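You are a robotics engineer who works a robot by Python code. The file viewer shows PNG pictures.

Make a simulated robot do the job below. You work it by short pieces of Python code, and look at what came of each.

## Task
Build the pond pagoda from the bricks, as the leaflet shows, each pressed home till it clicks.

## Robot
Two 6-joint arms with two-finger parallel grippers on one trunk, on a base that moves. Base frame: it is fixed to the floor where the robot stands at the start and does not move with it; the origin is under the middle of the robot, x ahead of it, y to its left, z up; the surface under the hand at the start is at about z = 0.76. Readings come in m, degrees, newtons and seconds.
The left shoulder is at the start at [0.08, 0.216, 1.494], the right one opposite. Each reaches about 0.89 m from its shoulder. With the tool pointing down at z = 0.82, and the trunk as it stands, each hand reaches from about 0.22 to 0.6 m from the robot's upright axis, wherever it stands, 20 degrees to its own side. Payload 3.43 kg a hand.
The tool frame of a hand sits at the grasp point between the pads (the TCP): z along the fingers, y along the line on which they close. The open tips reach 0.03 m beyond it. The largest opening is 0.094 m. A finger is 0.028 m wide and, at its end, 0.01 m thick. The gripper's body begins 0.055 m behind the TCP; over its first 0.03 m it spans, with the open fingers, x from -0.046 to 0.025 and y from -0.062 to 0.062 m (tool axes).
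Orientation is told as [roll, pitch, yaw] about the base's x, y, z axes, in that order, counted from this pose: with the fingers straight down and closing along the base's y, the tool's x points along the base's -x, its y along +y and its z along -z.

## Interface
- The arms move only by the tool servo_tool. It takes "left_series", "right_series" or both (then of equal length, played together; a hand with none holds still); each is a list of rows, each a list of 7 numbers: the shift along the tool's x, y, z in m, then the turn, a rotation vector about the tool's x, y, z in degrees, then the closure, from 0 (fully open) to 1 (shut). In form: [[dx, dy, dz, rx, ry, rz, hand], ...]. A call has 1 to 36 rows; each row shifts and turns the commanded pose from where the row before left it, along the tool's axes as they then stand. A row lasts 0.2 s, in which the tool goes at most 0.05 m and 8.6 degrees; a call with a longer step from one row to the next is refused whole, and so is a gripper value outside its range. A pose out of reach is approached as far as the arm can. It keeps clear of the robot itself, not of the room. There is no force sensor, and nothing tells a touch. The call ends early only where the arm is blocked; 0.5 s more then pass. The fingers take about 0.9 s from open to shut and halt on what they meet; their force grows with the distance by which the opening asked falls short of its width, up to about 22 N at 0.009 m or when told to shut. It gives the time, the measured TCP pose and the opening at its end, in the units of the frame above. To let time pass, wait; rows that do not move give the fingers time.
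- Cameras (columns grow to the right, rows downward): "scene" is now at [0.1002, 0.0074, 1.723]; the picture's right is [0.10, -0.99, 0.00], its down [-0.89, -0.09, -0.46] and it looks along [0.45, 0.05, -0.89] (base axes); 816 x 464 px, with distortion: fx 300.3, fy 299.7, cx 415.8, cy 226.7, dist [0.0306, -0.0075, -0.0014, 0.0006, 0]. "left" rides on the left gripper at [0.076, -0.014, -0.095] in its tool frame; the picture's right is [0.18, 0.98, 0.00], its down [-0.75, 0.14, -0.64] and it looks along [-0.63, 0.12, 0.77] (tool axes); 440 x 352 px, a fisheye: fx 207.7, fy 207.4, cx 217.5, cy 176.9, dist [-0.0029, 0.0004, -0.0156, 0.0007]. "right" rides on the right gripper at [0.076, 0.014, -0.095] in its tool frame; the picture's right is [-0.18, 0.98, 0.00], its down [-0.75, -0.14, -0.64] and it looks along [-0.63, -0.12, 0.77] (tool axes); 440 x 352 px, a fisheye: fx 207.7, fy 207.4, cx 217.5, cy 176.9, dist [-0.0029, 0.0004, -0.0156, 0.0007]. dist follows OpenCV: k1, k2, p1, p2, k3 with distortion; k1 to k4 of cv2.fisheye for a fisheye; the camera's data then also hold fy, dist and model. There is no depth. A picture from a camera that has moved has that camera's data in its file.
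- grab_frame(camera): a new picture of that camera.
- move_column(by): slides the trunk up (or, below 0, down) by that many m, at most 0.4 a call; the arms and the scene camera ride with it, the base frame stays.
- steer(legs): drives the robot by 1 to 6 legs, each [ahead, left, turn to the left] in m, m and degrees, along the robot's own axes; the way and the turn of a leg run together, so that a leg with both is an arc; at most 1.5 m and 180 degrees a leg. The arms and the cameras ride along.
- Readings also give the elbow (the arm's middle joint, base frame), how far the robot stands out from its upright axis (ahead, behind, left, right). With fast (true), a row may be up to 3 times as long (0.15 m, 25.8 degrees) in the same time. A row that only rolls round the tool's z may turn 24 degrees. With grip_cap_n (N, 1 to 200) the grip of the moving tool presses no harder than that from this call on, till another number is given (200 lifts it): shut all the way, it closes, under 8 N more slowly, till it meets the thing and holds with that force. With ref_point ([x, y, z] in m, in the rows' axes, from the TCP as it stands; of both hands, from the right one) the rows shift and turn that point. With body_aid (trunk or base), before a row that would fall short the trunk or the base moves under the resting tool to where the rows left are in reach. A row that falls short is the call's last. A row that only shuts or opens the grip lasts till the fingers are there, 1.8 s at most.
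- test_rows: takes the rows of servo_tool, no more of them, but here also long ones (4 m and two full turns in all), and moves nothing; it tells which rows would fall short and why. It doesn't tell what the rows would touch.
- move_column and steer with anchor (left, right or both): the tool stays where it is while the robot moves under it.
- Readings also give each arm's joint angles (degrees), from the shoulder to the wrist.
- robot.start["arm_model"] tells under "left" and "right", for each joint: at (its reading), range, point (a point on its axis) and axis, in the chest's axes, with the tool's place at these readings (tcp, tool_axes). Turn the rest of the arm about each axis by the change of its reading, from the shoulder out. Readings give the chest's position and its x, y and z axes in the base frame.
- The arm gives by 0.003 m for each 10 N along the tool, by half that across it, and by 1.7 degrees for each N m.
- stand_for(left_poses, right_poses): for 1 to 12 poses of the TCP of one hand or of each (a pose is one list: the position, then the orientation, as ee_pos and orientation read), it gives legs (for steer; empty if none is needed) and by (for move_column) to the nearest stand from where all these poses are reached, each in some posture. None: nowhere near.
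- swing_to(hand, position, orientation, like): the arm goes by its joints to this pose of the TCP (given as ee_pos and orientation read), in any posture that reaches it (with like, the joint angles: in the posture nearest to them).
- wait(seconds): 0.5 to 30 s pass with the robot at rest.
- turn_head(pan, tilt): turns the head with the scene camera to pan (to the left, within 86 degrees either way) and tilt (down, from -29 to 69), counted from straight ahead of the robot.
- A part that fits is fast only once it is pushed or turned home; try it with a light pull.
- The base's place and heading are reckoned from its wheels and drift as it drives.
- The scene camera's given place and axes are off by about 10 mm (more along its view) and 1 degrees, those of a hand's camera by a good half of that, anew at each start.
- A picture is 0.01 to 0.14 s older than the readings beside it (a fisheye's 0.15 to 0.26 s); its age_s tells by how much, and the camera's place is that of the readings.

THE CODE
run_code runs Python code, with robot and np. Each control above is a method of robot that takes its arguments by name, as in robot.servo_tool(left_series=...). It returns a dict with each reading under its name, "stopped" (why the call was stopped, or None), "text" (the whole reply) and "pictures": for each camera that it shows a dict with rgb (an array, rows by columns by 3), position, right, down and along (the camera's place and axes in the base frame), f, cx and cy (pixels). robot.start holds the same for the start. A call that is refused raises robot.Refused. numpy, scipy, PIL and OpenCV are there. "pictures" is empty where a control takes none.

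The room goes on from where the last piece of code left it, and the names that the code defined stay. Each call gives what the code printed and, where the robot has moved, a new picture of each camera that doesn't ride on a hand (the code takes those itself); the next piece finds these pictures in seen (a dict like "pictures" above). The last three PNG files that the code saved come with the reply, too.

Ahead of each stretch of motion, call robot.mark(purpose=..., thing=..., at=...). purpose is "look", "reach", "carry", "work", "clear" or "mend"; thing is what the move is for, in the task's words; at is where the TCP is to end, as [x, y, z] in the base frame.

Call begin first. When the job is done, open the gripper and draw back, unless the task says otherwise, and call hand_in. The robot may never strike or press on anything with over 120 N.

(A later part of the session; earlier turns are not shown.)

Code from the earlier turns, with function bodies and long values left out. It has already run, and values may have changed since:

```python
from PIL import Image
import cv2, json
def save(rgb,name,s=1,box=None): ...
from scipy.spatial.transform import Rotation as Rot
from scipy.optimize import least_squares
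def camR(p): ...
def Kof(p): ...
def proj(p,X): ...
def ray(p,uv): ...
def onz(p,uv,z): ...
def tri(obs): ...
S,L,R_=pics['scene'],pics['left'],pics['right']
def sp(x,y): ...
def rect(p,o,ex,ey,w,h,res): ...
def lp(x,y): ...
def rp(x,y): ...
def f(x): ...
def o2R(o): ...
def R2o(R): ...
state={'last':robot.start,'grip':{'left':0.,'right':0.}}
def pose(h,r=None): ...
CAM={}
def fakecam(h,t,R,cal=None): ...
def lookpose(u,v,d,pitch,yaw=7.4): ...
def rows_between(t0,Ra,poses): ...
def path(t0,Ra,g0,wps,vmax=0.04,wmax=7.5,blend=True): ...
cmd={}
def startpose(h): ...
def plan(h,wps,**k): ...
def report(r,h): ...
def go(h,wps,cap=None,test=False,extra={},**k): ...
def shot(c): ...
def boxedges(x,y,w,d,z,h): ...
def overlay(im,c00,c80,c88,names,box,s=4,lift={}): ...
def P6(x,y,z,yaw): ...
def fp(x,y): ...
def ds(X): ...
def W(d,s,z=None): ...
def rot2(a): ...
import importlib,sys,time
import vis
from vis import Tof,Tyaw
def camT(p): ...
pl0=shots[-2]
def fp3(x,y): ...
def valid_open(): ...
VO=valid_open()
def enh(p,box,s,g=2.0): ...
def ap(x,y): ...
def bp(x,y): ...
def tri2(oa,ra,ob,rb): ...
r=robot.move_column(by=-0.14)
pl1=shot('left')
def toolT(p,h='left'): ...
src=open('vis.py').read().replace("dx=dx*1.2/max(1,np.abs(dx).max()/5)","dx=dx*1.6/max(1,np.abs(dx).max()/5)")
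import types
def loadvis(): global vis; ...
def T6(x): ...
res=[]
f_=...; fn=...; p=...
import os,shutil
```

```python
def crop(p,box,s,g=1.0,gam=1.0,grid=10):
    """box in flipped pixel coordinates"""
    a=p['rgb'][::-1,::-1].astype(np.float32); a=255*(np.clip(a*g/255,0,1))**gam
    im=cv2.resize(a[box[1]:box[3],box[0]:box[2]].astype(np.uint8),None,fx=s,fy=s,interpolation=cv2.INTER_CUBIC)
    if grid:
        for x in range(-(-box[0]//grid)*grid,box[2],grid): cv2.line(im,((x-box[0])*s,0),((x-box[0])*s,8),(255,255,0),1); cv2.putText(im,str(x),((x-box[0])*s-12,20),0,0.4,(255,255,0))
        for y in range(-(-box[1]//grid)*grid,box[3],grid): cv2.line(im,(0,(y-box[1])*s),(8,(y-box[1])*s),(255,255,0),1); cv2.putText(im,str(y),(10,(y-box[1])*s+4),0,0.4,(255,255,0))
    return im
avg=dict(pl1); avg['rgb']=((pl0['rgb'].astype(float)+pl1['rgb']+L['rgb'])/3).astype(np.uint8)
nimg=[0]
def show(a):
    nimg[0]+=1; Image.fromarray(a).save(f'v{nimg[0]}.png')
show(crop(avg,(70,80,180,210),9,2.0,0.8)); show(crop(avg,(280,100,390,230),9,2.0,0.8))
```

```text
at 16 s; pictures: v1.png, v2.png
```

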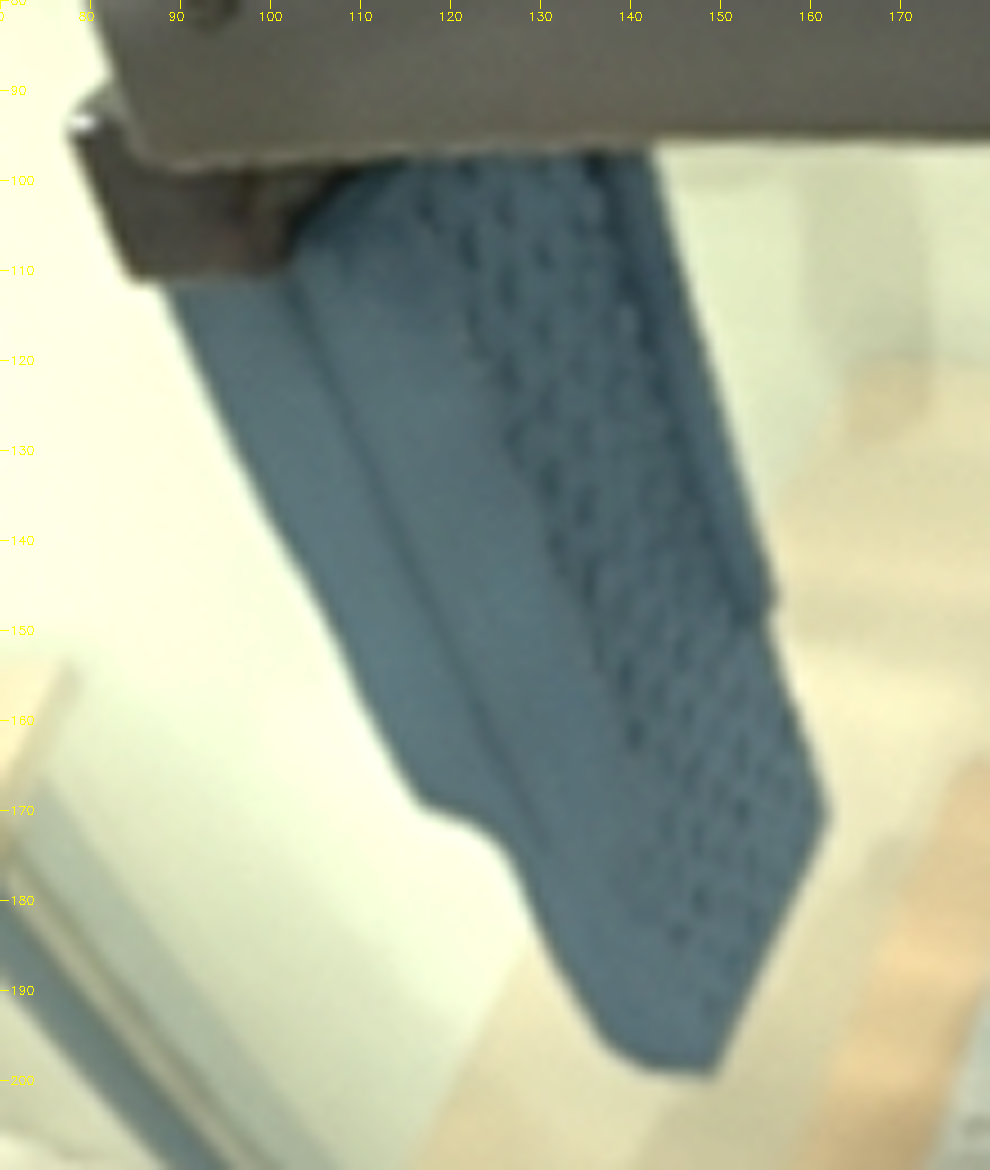

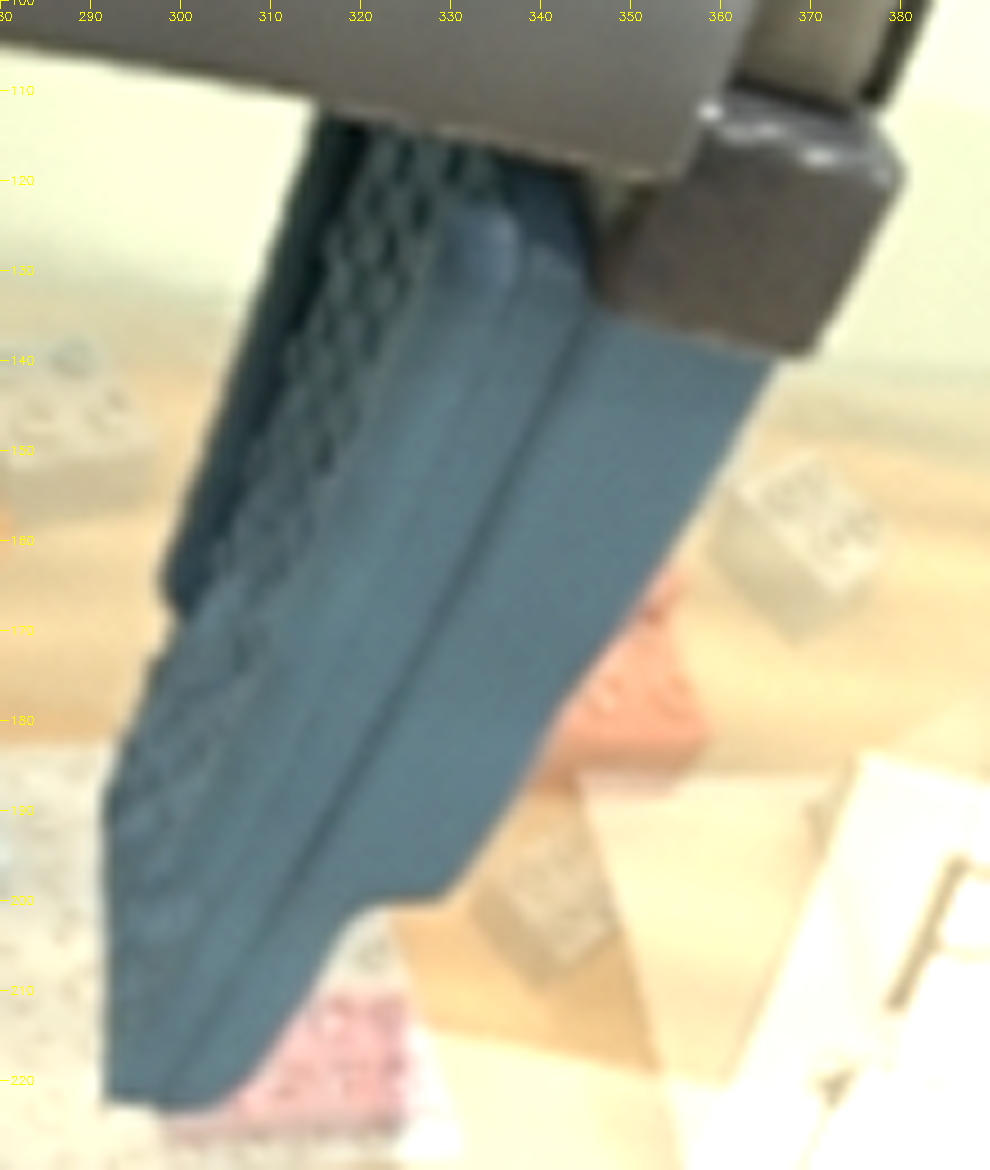

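```python
def ff(x,y): return (440-x-.5,352-y-.5)
TIPOBS=[((1,1),0.0941,ff(149.3,200.0)),((-1,1),0.0941,ff(162.5,171.0)),((1,-1),0.0941,ff(291.5,222.7)),((-1,-1),0.0941,ff(291.3,188.5))]
a_=np.array([-0.6309,0.1185,0.7666]); Mn=camR(L); Rl=o2R([0,0,0]); NOM=Tof([0.076,-0.014,-0.095],Rl.T@Mn)
print(NOM); CAM['left']=(NOM[:3,3],NOM[:3,:3])
def calT(c): return Tof(NOM[:3,3]+c[:3],Rot.from_rotvec(c[3:6],degrees=True).as_matrix()@NOM[:3,:3])
def pix(p,cT,X):
    X=np.atleast_2d(X); return vis.fish(p,(X-cT[:3,3])@cT[:3,:3])
def tipres(c,w): return np.concatenate([pix(L,calT(c),[s[0]*w,s[1]*o/2,0.03])[0]-uv for s,o,uv in TIPOBS])
s=least_squares(lambda x:np.r_[tipres(x[:6],x[6])/0.3,x[:3]/0.005,x[3:6]/0.6,(x[6]-0.013)/0.002],[0,0,0,0,0,0,0.013],x_scale=[1e-3]*3+[.3]*3+[1e-3]); print(s.x,s.fun,np.sqrt(np.diag(np.linalg.inv(s.jac.T@s.jac))))
ps=shot('scene'); save(ps['rgb'],'s2.png',8,(320,170,440,320))
print(onz(ps,[(419,296),(346,244.5),(363.5,296),(346.5,267)],0.775))
print(onz(pl1,[fp3(700,1010)],0.775))
```

```text
[[ 0.1846 -0.7534 -0.6311  0.076 ]
 [ 0.9828  0.1416  0.1185 -0.014 ]
 [ 0.     -0.6421  0.7666 -0.095 ]
 [ 0.      0.      0.      1.    ]]
[-0.0006 -0.0012  0.0115 -0.3795  0.2367  0.1903  0.0133] [ 0.0443 -0.512  -0.1818  0.6957 -0.1257  0.4677  0.2919 -0.6972 -0.1272 -0.2383  2.2993 -0.6324  0.3945  0.3172  0.1535] [0.0011 0.0012 0.0007 0.4107 0.5169 0.2663 0.0001]
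[[ 0.532  -0.1694  0.775 ]
 [ 0.601   0.0865  0.775 ]
 [ 0.4792 -0.028   0.775 ]
 [ 0.5381  0.0531  0.775 ]]
[[0.6    0.0745 0.775 ]]
at 16 s; pictures: s2.png
```

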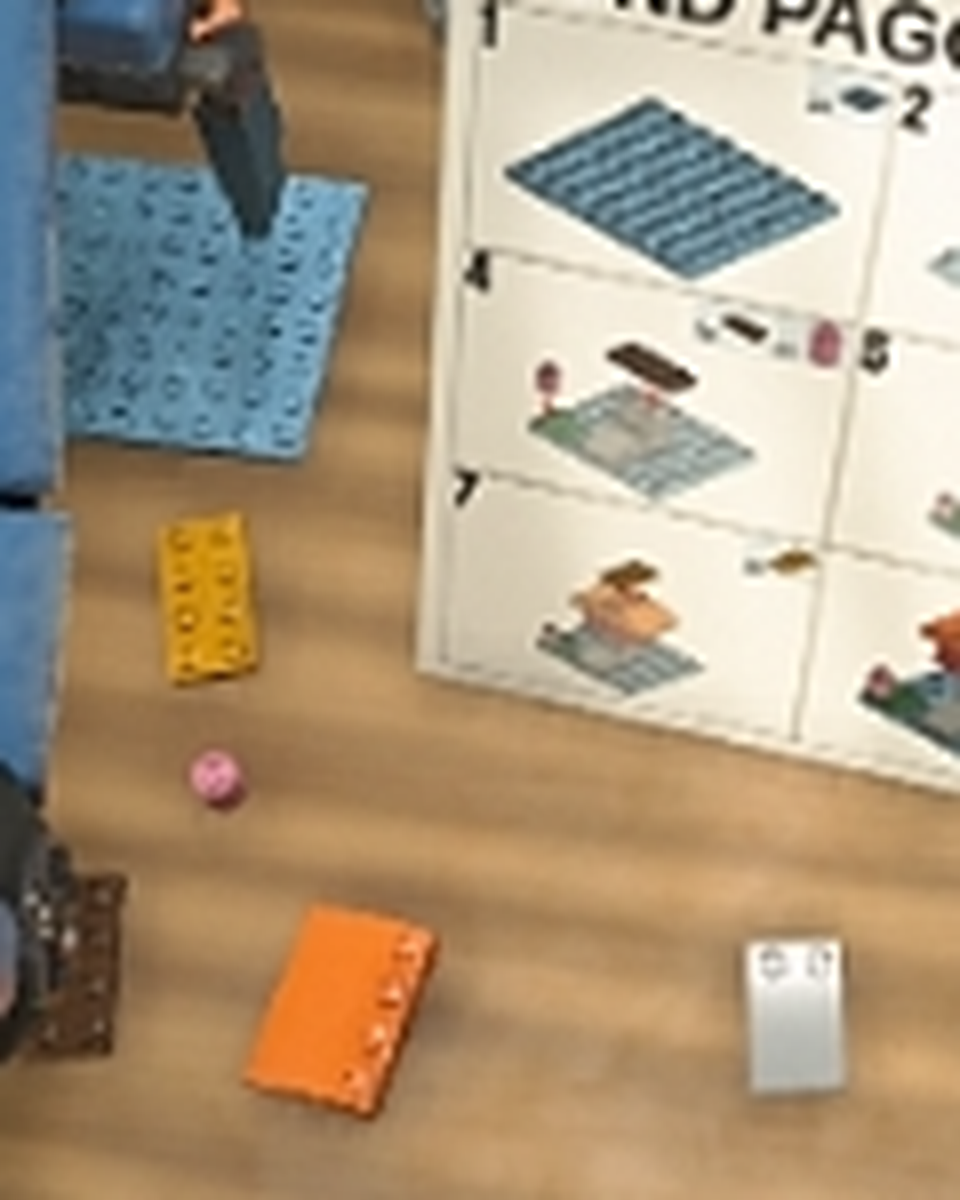

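```python
CAL=s.x[:6].copy(); TW=s.x[6]
e=onz(ps,[(320+795/8-.5,170+945/8-.5),(320+798/8-.5,170+1090/8-.5)],0.77); yaw=np.degrees(np.arctan2(*(e[0]-e[1])[1::-1])); print(e,yaw)
wps=[((0.57,0.03,0.90),o2R([0,0,16]),0.15),((0.533,-0.18,0.835),o2R([0,0,yaw]),0.35)]
rows,ps_=plan('left',wps); tr=robot.test_rows(left_series=rows)['text']; print(len(rows),tr)
if 'every row is in reach' in tr:
    robot.mark(purpose='reach',thing='grey slope brick',at=[0.533,-0.18,0.795])
    r=go('left',wps); print(r['left_elbow'])
    pl2=shot('left'); show(crop(pl2,(0,0,440,352),3,grid=20)); T=toolT(pl2); print(T[:3,3],R2o(T[:3,:3]),pl2['age_s'])
```

```text
[[ 0.5552 -0.1606  0.77  ]
 [ 0.5086 -0.1788  0.77  ]] 21.36986957024032
11 left hand would fall short: row 2, 3, 4 (row 2: joint 5 at its end (1 is at the shoulder); short by 0.038 m and 1.0 degrees; another posture of the arm reaches the last pose; with body_aid the robot looks for a place from which the rows are in reach)
at 16 s; pictures: scene
```

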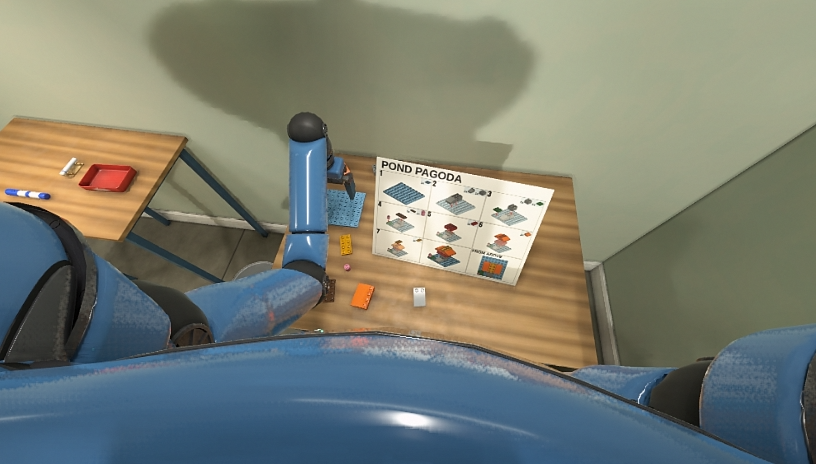

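```python
wps=[((0.575,0.03,0.865),o2R([0,0,16]),0.15),((0.533,-0.18,0.835),o2R([0,0,yaw]),0.35)]
rows,ps_=plan('left',wps); tr=robot.test_rows(left_series=rows)['text']; print(len(rows),tr)
if 'every row is in reach' in tr:
    robot.mark(purpose='reach',thing='grey slope brick',at=[0.533,-0.18,0.795])
    r=go('left',wps); print(r['left_elbow'])
    pl2=shot('left'); show(crop(pl2,(0,0,440,352),3,grid=20)); T=toolT(pl2); print(T[:3,3],R2o(T[:3,:3]),pl2['age_s'])
```

```text
11 every row is in reach
left [ 0.5314 -0.179   0.8333] [0.4, 0.0, 21.2] w 0.0652 J [-39.3, -7.8, 0.0, 112.6, -0.2, -105.1, 48.1] chest [0.229, -0.2677, 1.3558] stopped None t 19.3
  err mm [-1.6  1.  -1.7] deg [ 0.3727  0.1452 -0.1699]
[0.2503, -0.0361, 0.9929]
[ 0.5307 -0.1796  0.832 ] [ 0.3126  0.0073 21.146 ] 0.221
at 19 s; pictures: scene, v3.png
```

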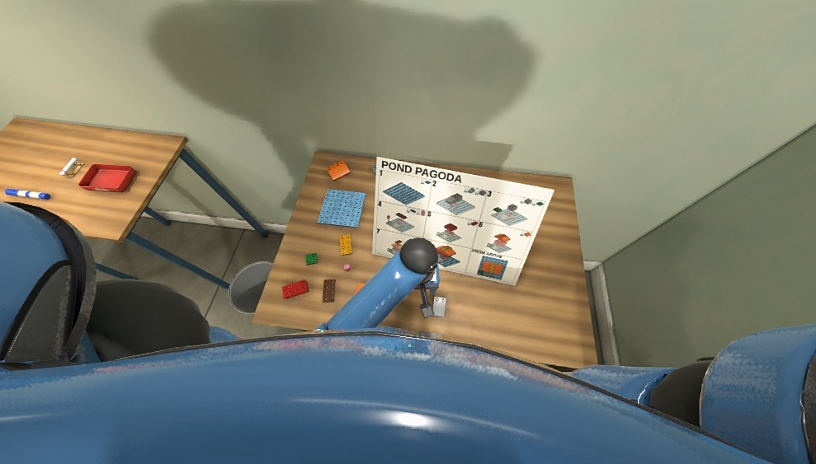

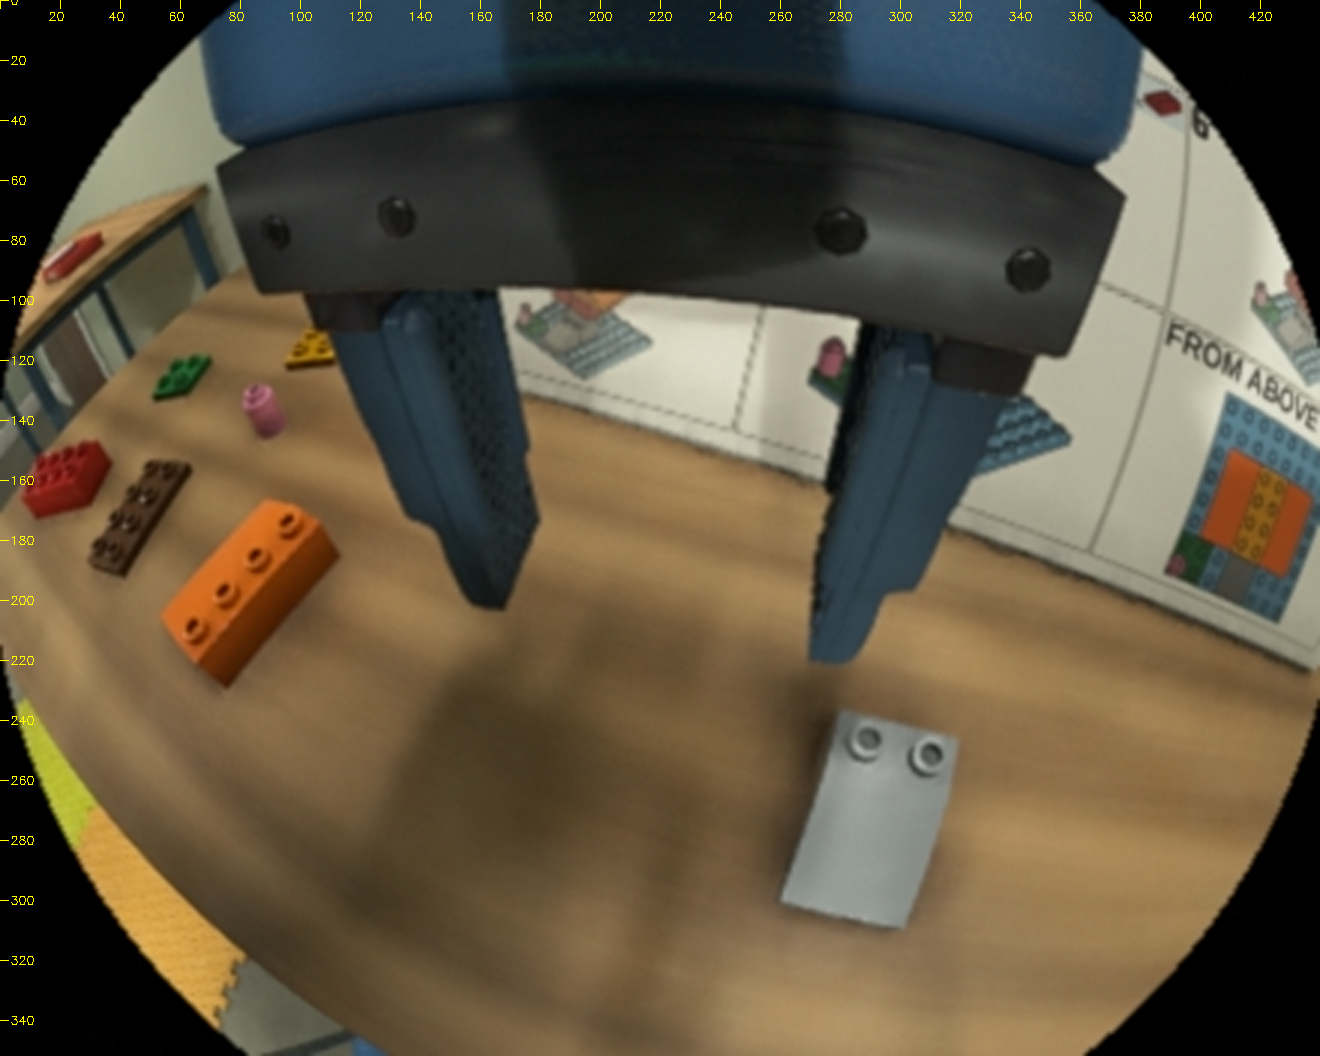

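```python
def tool_of(p):
    T=toolT(p); t,R=pose('left',p['read'])
    return Tof((T[:3,3]+t)/2,Rot.from_matrix([T[:3,:3],R]).mean().as_matrix())
def cam_of(p,cal=None): return tool_of(p)@calT(CAL if cal is None else cal)
def pcal(p):
    q=dict(p); T=cam_of(p); q['position']=T[:3,3]; q['right'],q['down'],q['along']=T[:3,0],T[:3,1],T[:3,2]; return q
q=pcal(pl2); print(q['position'])
c=onz(q,[ff(280,237),ff(319.5,246)],0.779); c2=onz(q,[ff(260,300),ff(301.5,309.5)],0.763); print(c,c2,np.linalg.norm(c[0]-c[1]),np.linalg.norm(c2[0]-c2[1]))
cT=cam_of(pl2); m=np.vstack([c,c2]).mean(0)
fn=lambda x:([('slope',Tyaw(*x))],cT)
f_=vis.fit(pl2,fn,[m[0],m[1],0.76,21-90],[2e-4,2e-4,6e-4,0.5],iters=14); print(f_['x'],f_['sd'],f_['rms'],f_['it'])
show(vis.draw(pl2,*fn(f_['x']),f_['roi'],6,f_['syn']))
a=[np.array(Image.fromarray(p['rgb']).crop((350,250,470,335)).resize((960,680),Image.BICUBIC)) for p in (ps,seen['scene'])]; show(np.hstack(a))
print(np.array(rows))
```

```text
[ 0.4665 -0.2211  0.916 ]
[[ 0.5346 -0.2259  0.779 ]
 [ 0.5417 -0.2562  0.779 ]] [[ 0.4902 -0.2354  0.763 ]
 [ 0.4966 -0.2668  0.763 ]] 0.03115614775051773 0.03198748541966619
[  0.5162  -0.2461   0.7578 -78.0085] [0.     0.     0.0001 0.0563] 12.739543914794922 13
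[[ 0.017  -0.0091  0.007  -0.0135  0.0127 -0.4726  0.0197]
 [ 0.031  -0.0162  0.0127 -0.0246  0.0231 -0.8593  0.0555]
 [ 0.0312 -0.0157  0.0127 -0.0246  0.0231 -0.8593  0.0913]
 [ 0.0315 -0.0153  0.0127 -0.0246  0.0231 -0.8593  0.1271]
 [ 0.0262 -0.0213  0.01   -0.0158  0.0147 -0.8827  0.1624]
 [ 0.0171 -0.0327  0.0052  0.      0.     -0.9242  0.1968]
 [ 0.0176 -0.0324  0.0052  0.      0.     -0.9242  0.2312]
 [ 0.0181 -0.0321  0.0052  0.      0.     -0.9242  0.2657]
 [ 0.0187 -0.0318  0.0052  0.      0.     -0.9242  0.3001]
 [ 0.0192 -0.0315  0.0052  0.      0.     -0.9242  0.3345]
 [ 0.0089 -0.014   0.0023  0.      0.     -0.4159  0.35  ]]
at 19 s; pictures: v4.png, v5.png
```

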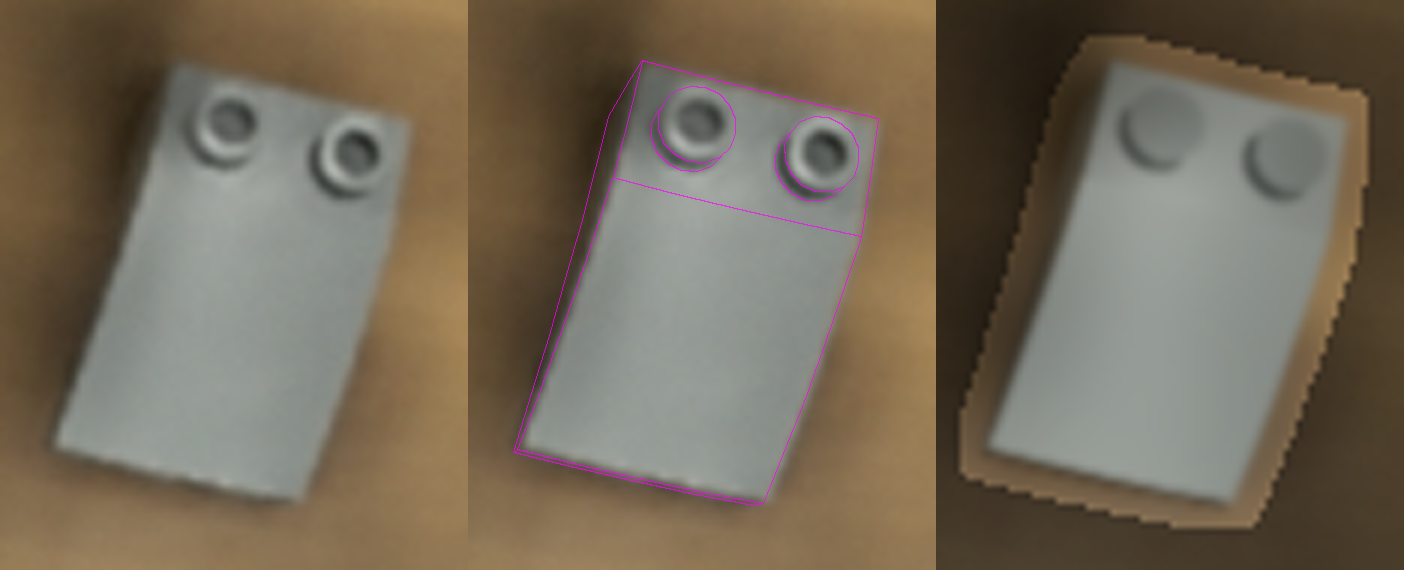

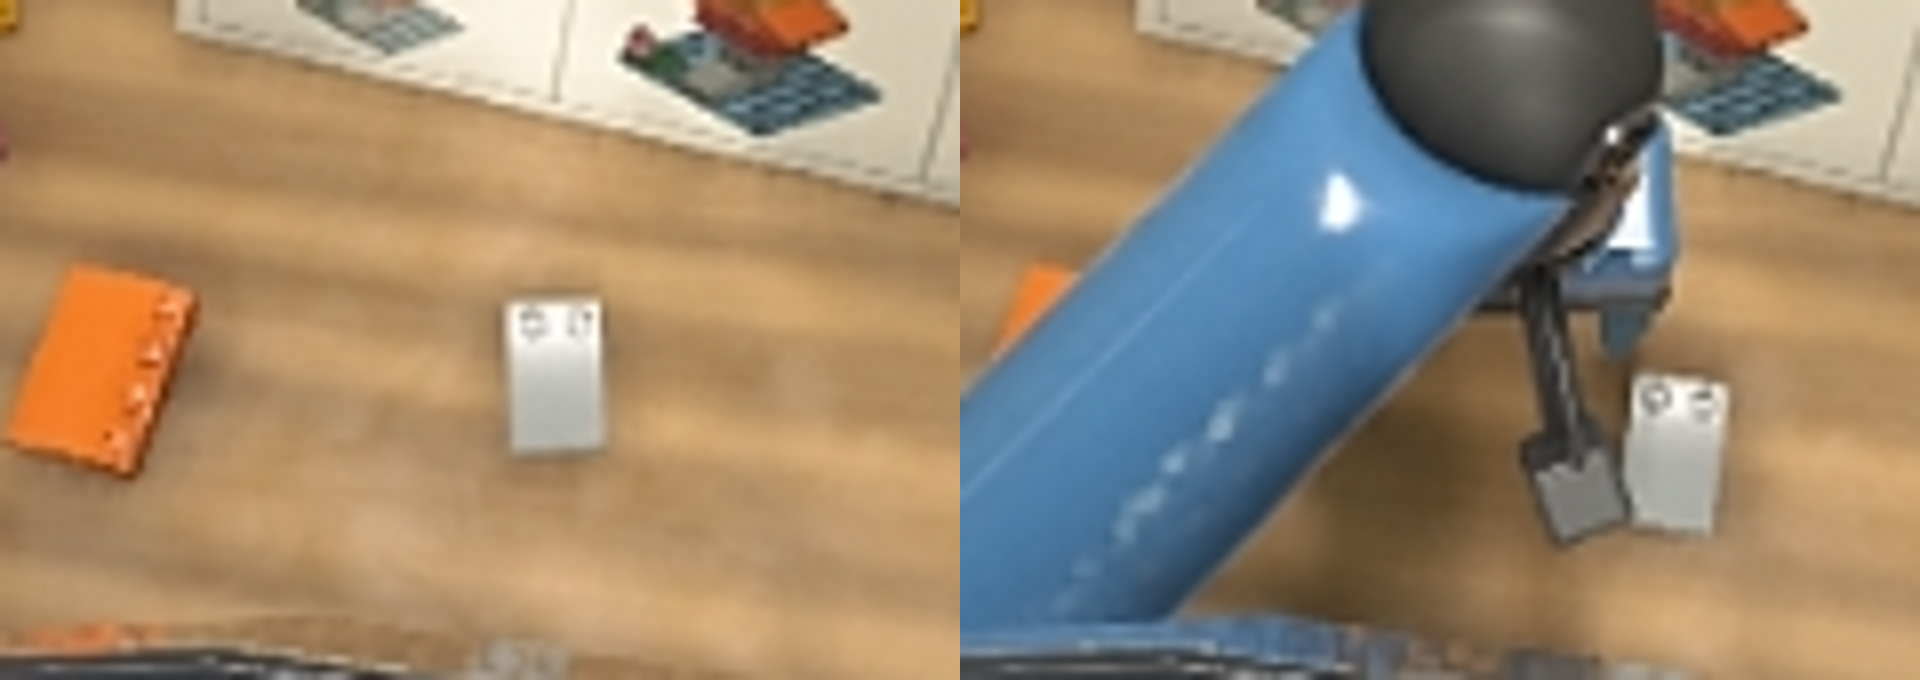

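```python
src=open('vis.py').read()
src=src.replace("NL=24","NL=30").replace("LIP=0.0034)","LIP=0.0034,HR=0.003)")
src=src.replace("        out.append((hi[k,:-1],6))\n","""        out.append((hi[k,:-1],6))
        ch=s+c*G['HR']/G['SR']; top=fish(p,np.c_[ch,np.full(17,H+G['SH'])]@R.T+t); bot=fish(p,np.c_[ch,np.full(17,H)]@R.T+t); mid=top[:-1].mean(0)
        for i in range(4): out.append((np.vstack([top[4*i:4*i+5],mid]),24+i))
        ar,q=cv2.intersectConvexConvex((top[:-1]-mid).astype(np.float32),(bot[:-1]-mid).astype(np.float32))
        if ar>0.01: out.append((q.reshape(-1,2)+mid,28))
""")
src=src.replace("L=np.where((L>0)&(k>=15),L-k+15,L)","L=np.where((L>0)&(k>=15)&(k<24),L-k+15,L); L=np.where((L>0)&(k>=24),L-k+24,L)")
open('vis.py','w').write(src); loadvis(); vis.G['HR']=0.003
cT=cam_of(pl2)
def fn(x):
    vis.G.update(SH=x[4],SR=x[5],HR=x[6],LIP=x[7]); return [('slope',Tyaw(*x[:4]))],cT
for sig in (0.6,0.8,1.0):
    f_=vis.fit(pl2,fn,[0.5162,-0.2461,0.7578,-78,0.004,0.0048,0.003,0.0034],[2e-4,2e-4,6e-4,0.5,6e-4,2e-4,2e-4,1e-3],iters=14,sig=sig); print(sig,f_['x'],f_['sd']*1000,f_['rms'],f_['it'])
show(vis.draw(pl2,*fn(f_['x']),f_['roi'],6,f_['syn']))
c=onz(q,[ff(54,206),ff(90,167),ff(103,171),ff(65,215)],0.777); print(c)
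def fn2(x):
    vis.G.update(SH=x[4],SR=x[5],HR=x[6],B=x[7]); return [('orL',Tyaw(*x[:4]))],cT
b=onz(q,[ff(75,229),ff(113,185)],0.758); d=b[1]-b[0]; a=np.degrees(np.arctan2(d[1],d[0])); print(b,np.linalg.norm(d),a)
m=b.mean(0)[:2]+rot2(a)@[0,0.024]
f2=vis.fit(pl2,fn2,[m[0],m[1],0.758,a+180,0.004,0.0048,0.003,0.0192],[3e-4,3e-4,6e-4,0.5,5e-4,3e-4,3e-4,4e-4],iters=20,sig=0.7); print(f2['x'],f2['sd']*1000,f2['rms'],f2['it'])
show(vis.draw(pl2,*fn2(f2['x']),f2['roi'],6,f2['syn']))
show(np.hstack([crop(pl2,(140,150,200,215),12,2,0.8),crop(pl2,(250,165,310,230),12,2,0.8)]))
```

```text
0.6 [  0.5162  -0.246    0.7577 -78.4617   0.0043   0.0048   0.0029   0.0063] [ 0.0365  0.0212  0.1025 52.7611  0.0913  0.0283  0.0348  0.1845] 6.654539108276367 13
0.8 [  0.516   -0.246    0.7581 -78.4421   0.004    0.0047   0.003    0.0057] [ 0.0398  0.0238  0.0985 54.6326  0.1098  0.0315  0.0432  0.2338] 6.691899299621582 13
1.0 [  0.5159  -0.2459   0.7583 -78.2917   0.0038   0.0044   0.0032   0.0055] [ 0.0331  0.0253  0.11   57.5486  0.1419  0.0458  0.0545  0.1985] 7.5020432472229 13
[[ 0.4423 -0.0354  0.777 ]
 [ 0.5008 -0.0324  0.777 ]
 [ 0.5064 -0.053   0.777 ]
 [ 0.4466 -0.0585  0.777 ]]
[[ 0.4433 -0.0624  0.758 ]
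 [ 0.5061 -0.0588  0.758 ]] 0.06294101606611816 3.2783764102892645
[  0.4732  -0.0392   0.7589 183.4947   0.0043   0.0045   0.0029   0.0181] [  0.0509   0.1226   0.1139 103.7198   0.0975   0.0711   0.0966   0.0813] 7.009597301483154 19
at 19 s; pictures: v6.png, v7.png, v8.png
```

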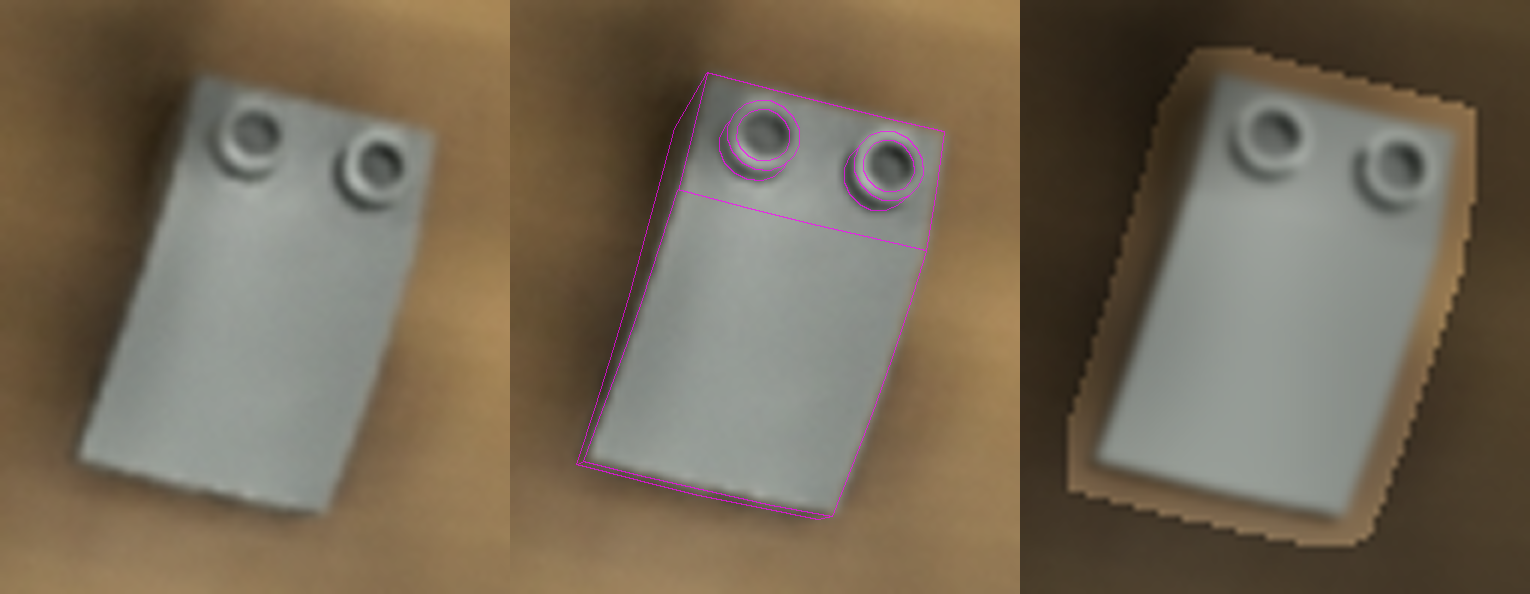

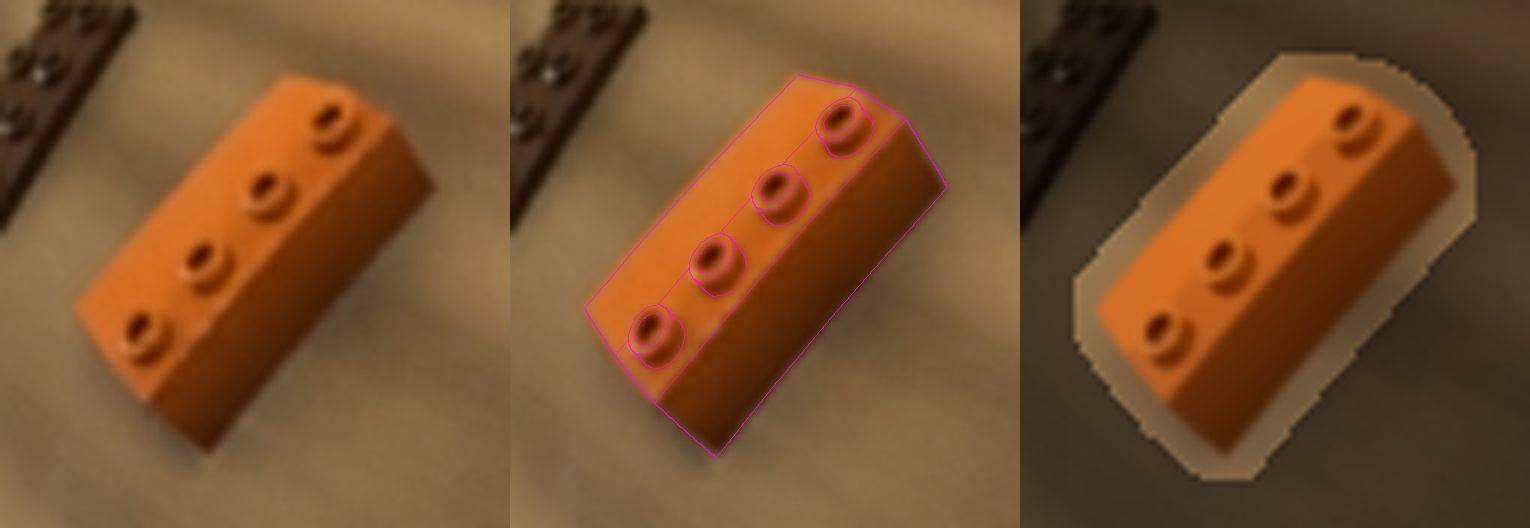

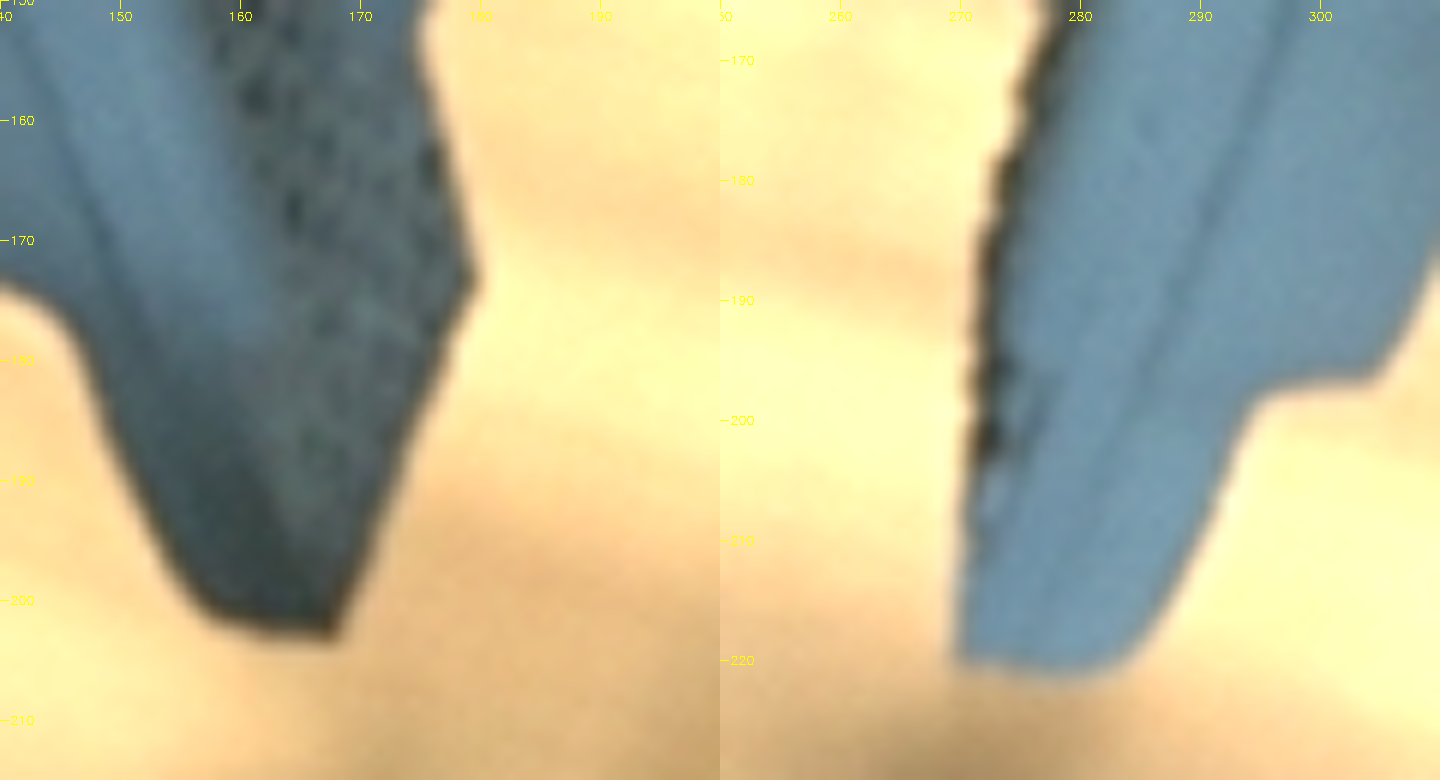

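```python
vis.G.update(SH=0.0044,SR=0.0047,HR=0.003,B=0.0192,LIP=0.0058)
obs2=[((1,1),ff(168.2,203.8)),((-1,1),ff(180.3,173.5)),((1,-1),ff(269.3,220.3))]
s2=least_squares(lambda x:np.concatenate([pix(L,calT(CAL),[sg[0]*TW,sg[1]*x[0]/2+x[1],0.03])[0]-uv for sg,uv in obs2]),[0.065,0]); print(s2.x,s2.fun)
for nm,uvc,yaw0 in (('brown',(46,172),20),('green',(60,125),30),('yel',(108,116),30),('redL',(22,160),-50),('pink',(87,137),0)):
    print(nm,onz(q,[ff(*uvc)],0.765))
show(crop(pl2,(0,100,120,200),12,1.3,0.9))
```

```text
[0.0655 0.0001] [-0.0952 -0.0778  0.094   0.1778 -0.0522  0.4102]
brown [[0.4562 0.0495 0.765 ]]
green [[0.5237 0.1463 0.765 ]]
yel [[0.5825 0.0566 0.765 ]]
redL [[0.4288 0.1479 0.765 ]]
pink [[0.534  0.0445 0.765 ]]
at 19 s; pictures: v9.png
```

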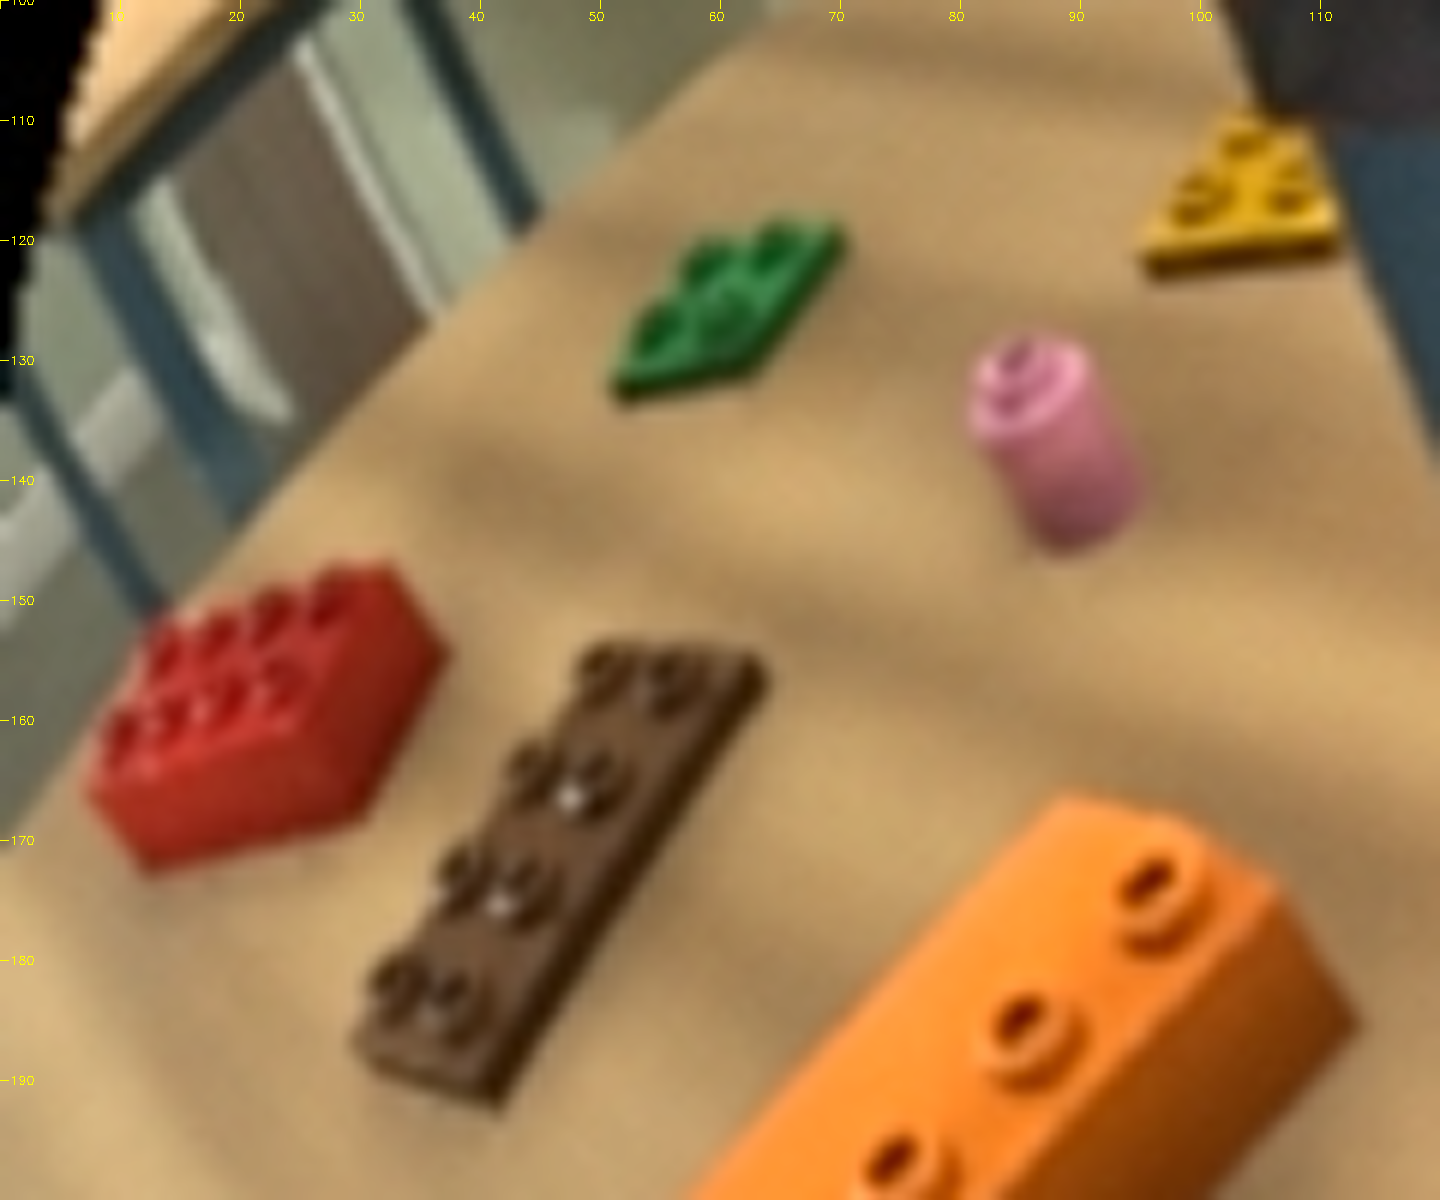

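```python
ZT=0.758
def fingermask(w,cal=None,grow=2):
    cT=calT(CAL if cal is None else cal); m=np.zeros((352,440),np.uint8); cv2.circle(m,(218,177),213,1,-1); o=np.zeros_like(m)
    for sg in (1,-1):
        for (xh,y0,y1,z0,z1) in ((0.0135,0,0.0105,-0.05,0.03),(0.016,0.003,0.0175,-0.05,0.008)):
            V=np.array([[sx*xh,sg*(w/2+y),z] for sx in(-1,1) for y in(y0,y1) for z in np.linspace(z0,z1,5)])
            cv2.fillConvexPoly(o,cv2.convexHull(np.round(pix(L,cT,V)).astype(np.int32)),1)
    poly=[(190,0),(205,150),(225,290),(262,340),(436,330),(680,335),(936,390),(1146,420),(1168,270),(1130,190),(1160,0)]
    cv2.fillPoly(o,[np.round(np.array([fp3(*u) for u in poly])).astype(np.int32)],1)
    if grow: o=cv2.dilate(o,cv2.getStructuringElement(cv2.MORPH_ELLIPSE,(2*grow+1,2*grow+1)))
    return m*(1-o)
def fitobj(p,name,g,fixz=False,pic=True,iters=14,s=6,gain=1.0):
    cT=cam_of(p); V=fingermask(p['read']['left_gripper_width'])
    fn=lambda x:([(name,Tyaw(*x))],cT)
    dist=np.linalg.norm(np.array(g[:3])-cT[:3,3])/0.16
    f=vis.fit(p,fn,g,[2e-4*dist,2e-4*dist,5e-4*dist,0.5*dist],valid=V,iters=iters,sig=0.7,prior=[1,1,1e-5 if fixz else 1,1e-3 if name=='pink' else 1e3])
    print(name,f['x'],'sd',f['sd']*[1e3,1e3,1e3,1],'rms %.1f'%f['rms'],f['it'])
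    if pic: show(vis.draw(p,*fn(f['x']),f['roi'],s,f['syn'],gain))
    return f['x']
POS={}
POS['slope']=fitobj(pl2,'slope',[0.516,-0.246,0.758,-78.4],pic=False)
POS['or2']=fitobj(pl2,'orL',[0.4732,-0.0392,0.758,183.5],pic=False,fixz=True)
b=onz(q,[ff(42,192),ff(64.3,157.5)],ZT); d=b[1]-b[0]; a=np.degrees(np.arctan2(d[1],d[0])); m=b.mean(0)[:2]+rot2(a)@[0,0.016]
POS['brown']=fitobj(pl2,'brown',[*m,ZT,a],fixz=True,s=5)
b=onz(q,[ff(12.7,173.3),ff(30.5,168.5)],ZT); d=b[1]-b[0]; a=np.degrees(np.arctan2(d[1],d[0])); m=b.mean(0)[:2]+rot2(a)@[0,0.016]; print(np.linalg.norm(d))
POS['red']=fitobj(pl2,'redL',[*m,ZT,a+90],fixz=True,pic=False)
b=onz(q,[ff(52.3,134),ff(63,131.5)],ZT); d=b[1]-b[0]; a=np.degrees(np.arctan2(d[1],d[0])); m=b.mean(0)[:2]+rot2(a)@[0,0.016]; print(np.linalg.norm(d))
POS['green']=fitobj(pl2,'green',[*m,ZT,a],fixz=True,pic=False)
m=onz(q,[ff(90,141.5)],ZT)[0]; POS['pink']=fitobj(pl2,'pink',[*m,0],fixz=True,pic=False)
def frompic(p): T=tool_of(p); cmd['left']=(T[:3,3].copy(),T[:3,:3].copy())
def goL(wps,**k):
    r=go('left',wps,**k)
    if r is not None: cmd['left']=(np.array(wps[-1][0],float),wps[-1][1])
    return r
def Rz_(a): return o2R([0,0,a])
x=POS['slope']; yaw=x[3]+90; g=np.r_[x[:2]+rot2(yaw)@[0.002,0],ZT+0.037]
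frompic(pl2); t0=cmd['left'][0]
robot.mark(purpose='reach',thing='grey slope brick',at=[float(v) for v in g])
goL([((t0+g)/2*[1,1,0]+[0,0,0.845],Rz_((yaw+21)/2),0.35),(g+[0,0,0.045],Rz_(yaw),0.35),(g+[0,0,0.028],Rz_(yaw),0.35)],vmax=0.025)
pl3=shot('left'); print(tool_of(pl3)[:3,3]); x3=fitobj(pl3,'slope',x)
im=pl3['rgb'].copy(); im[fingermask(pl3['read']['left_gripper_width'])==0]//=2; show(cv2.resize(im[::-1,::-1],None,fx=3,fy=3,interpolation=cv2.INTER_CUBIC))
```

```text
slope [  0.5161  -0.246    0.7578 -78.4119] sd [0.0364 0.0179 0.0808 0.0442] rms 6.6 4
orL [  0.4733  -0.0392   0.758  183.3381] sd [0.0523 0.0444 0.01   0.1155] rms 8.1 3
brown [ 0.4563  0.0567  0.758  23.5157] sd [0.109  0.1026 0.01   0.2393] rms 9.0 5
0.059918104372759615
redL [ 0.4279  0.1429  0.758  37.7711] sd [0.1816 0.2769 0.01   0.45  ] rms 11.0 7
0.028978347283460472
green [  0.5246   0.1501   0.758  -57.2019] sd [0.1677 0.2019 0.01   0.7356] rms 8.1 13
pink [0.5328 0.0353 0.758  0.    ] sd [0.1154 0.1998 0.01   0.001 ] rms 7.6 4
left [ 0.5192 -0.2454  0.8231] [-0.3, 0.0, 11.7] w 0.0612 J [-50.6, -4.0, 0.0, 107.3, 0.2, -103.1, 50.0] chest [0.2288, -0.2675, 1.3558] stopped None t 20.7
  err mm [1.1219 0.2338 0.1   ] deg [-0.2938 -0.0605  0.1119]
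[ 0.5202 -0.2463  0.8232]
slope [  0.5167  -0.2443   0.753  -78.5583] sd [0.0767 0.0431 0.1392 0.0937] rms 6.6 13
at 21 s; pictures: scene, v10.png, v11.png, v12.png
```

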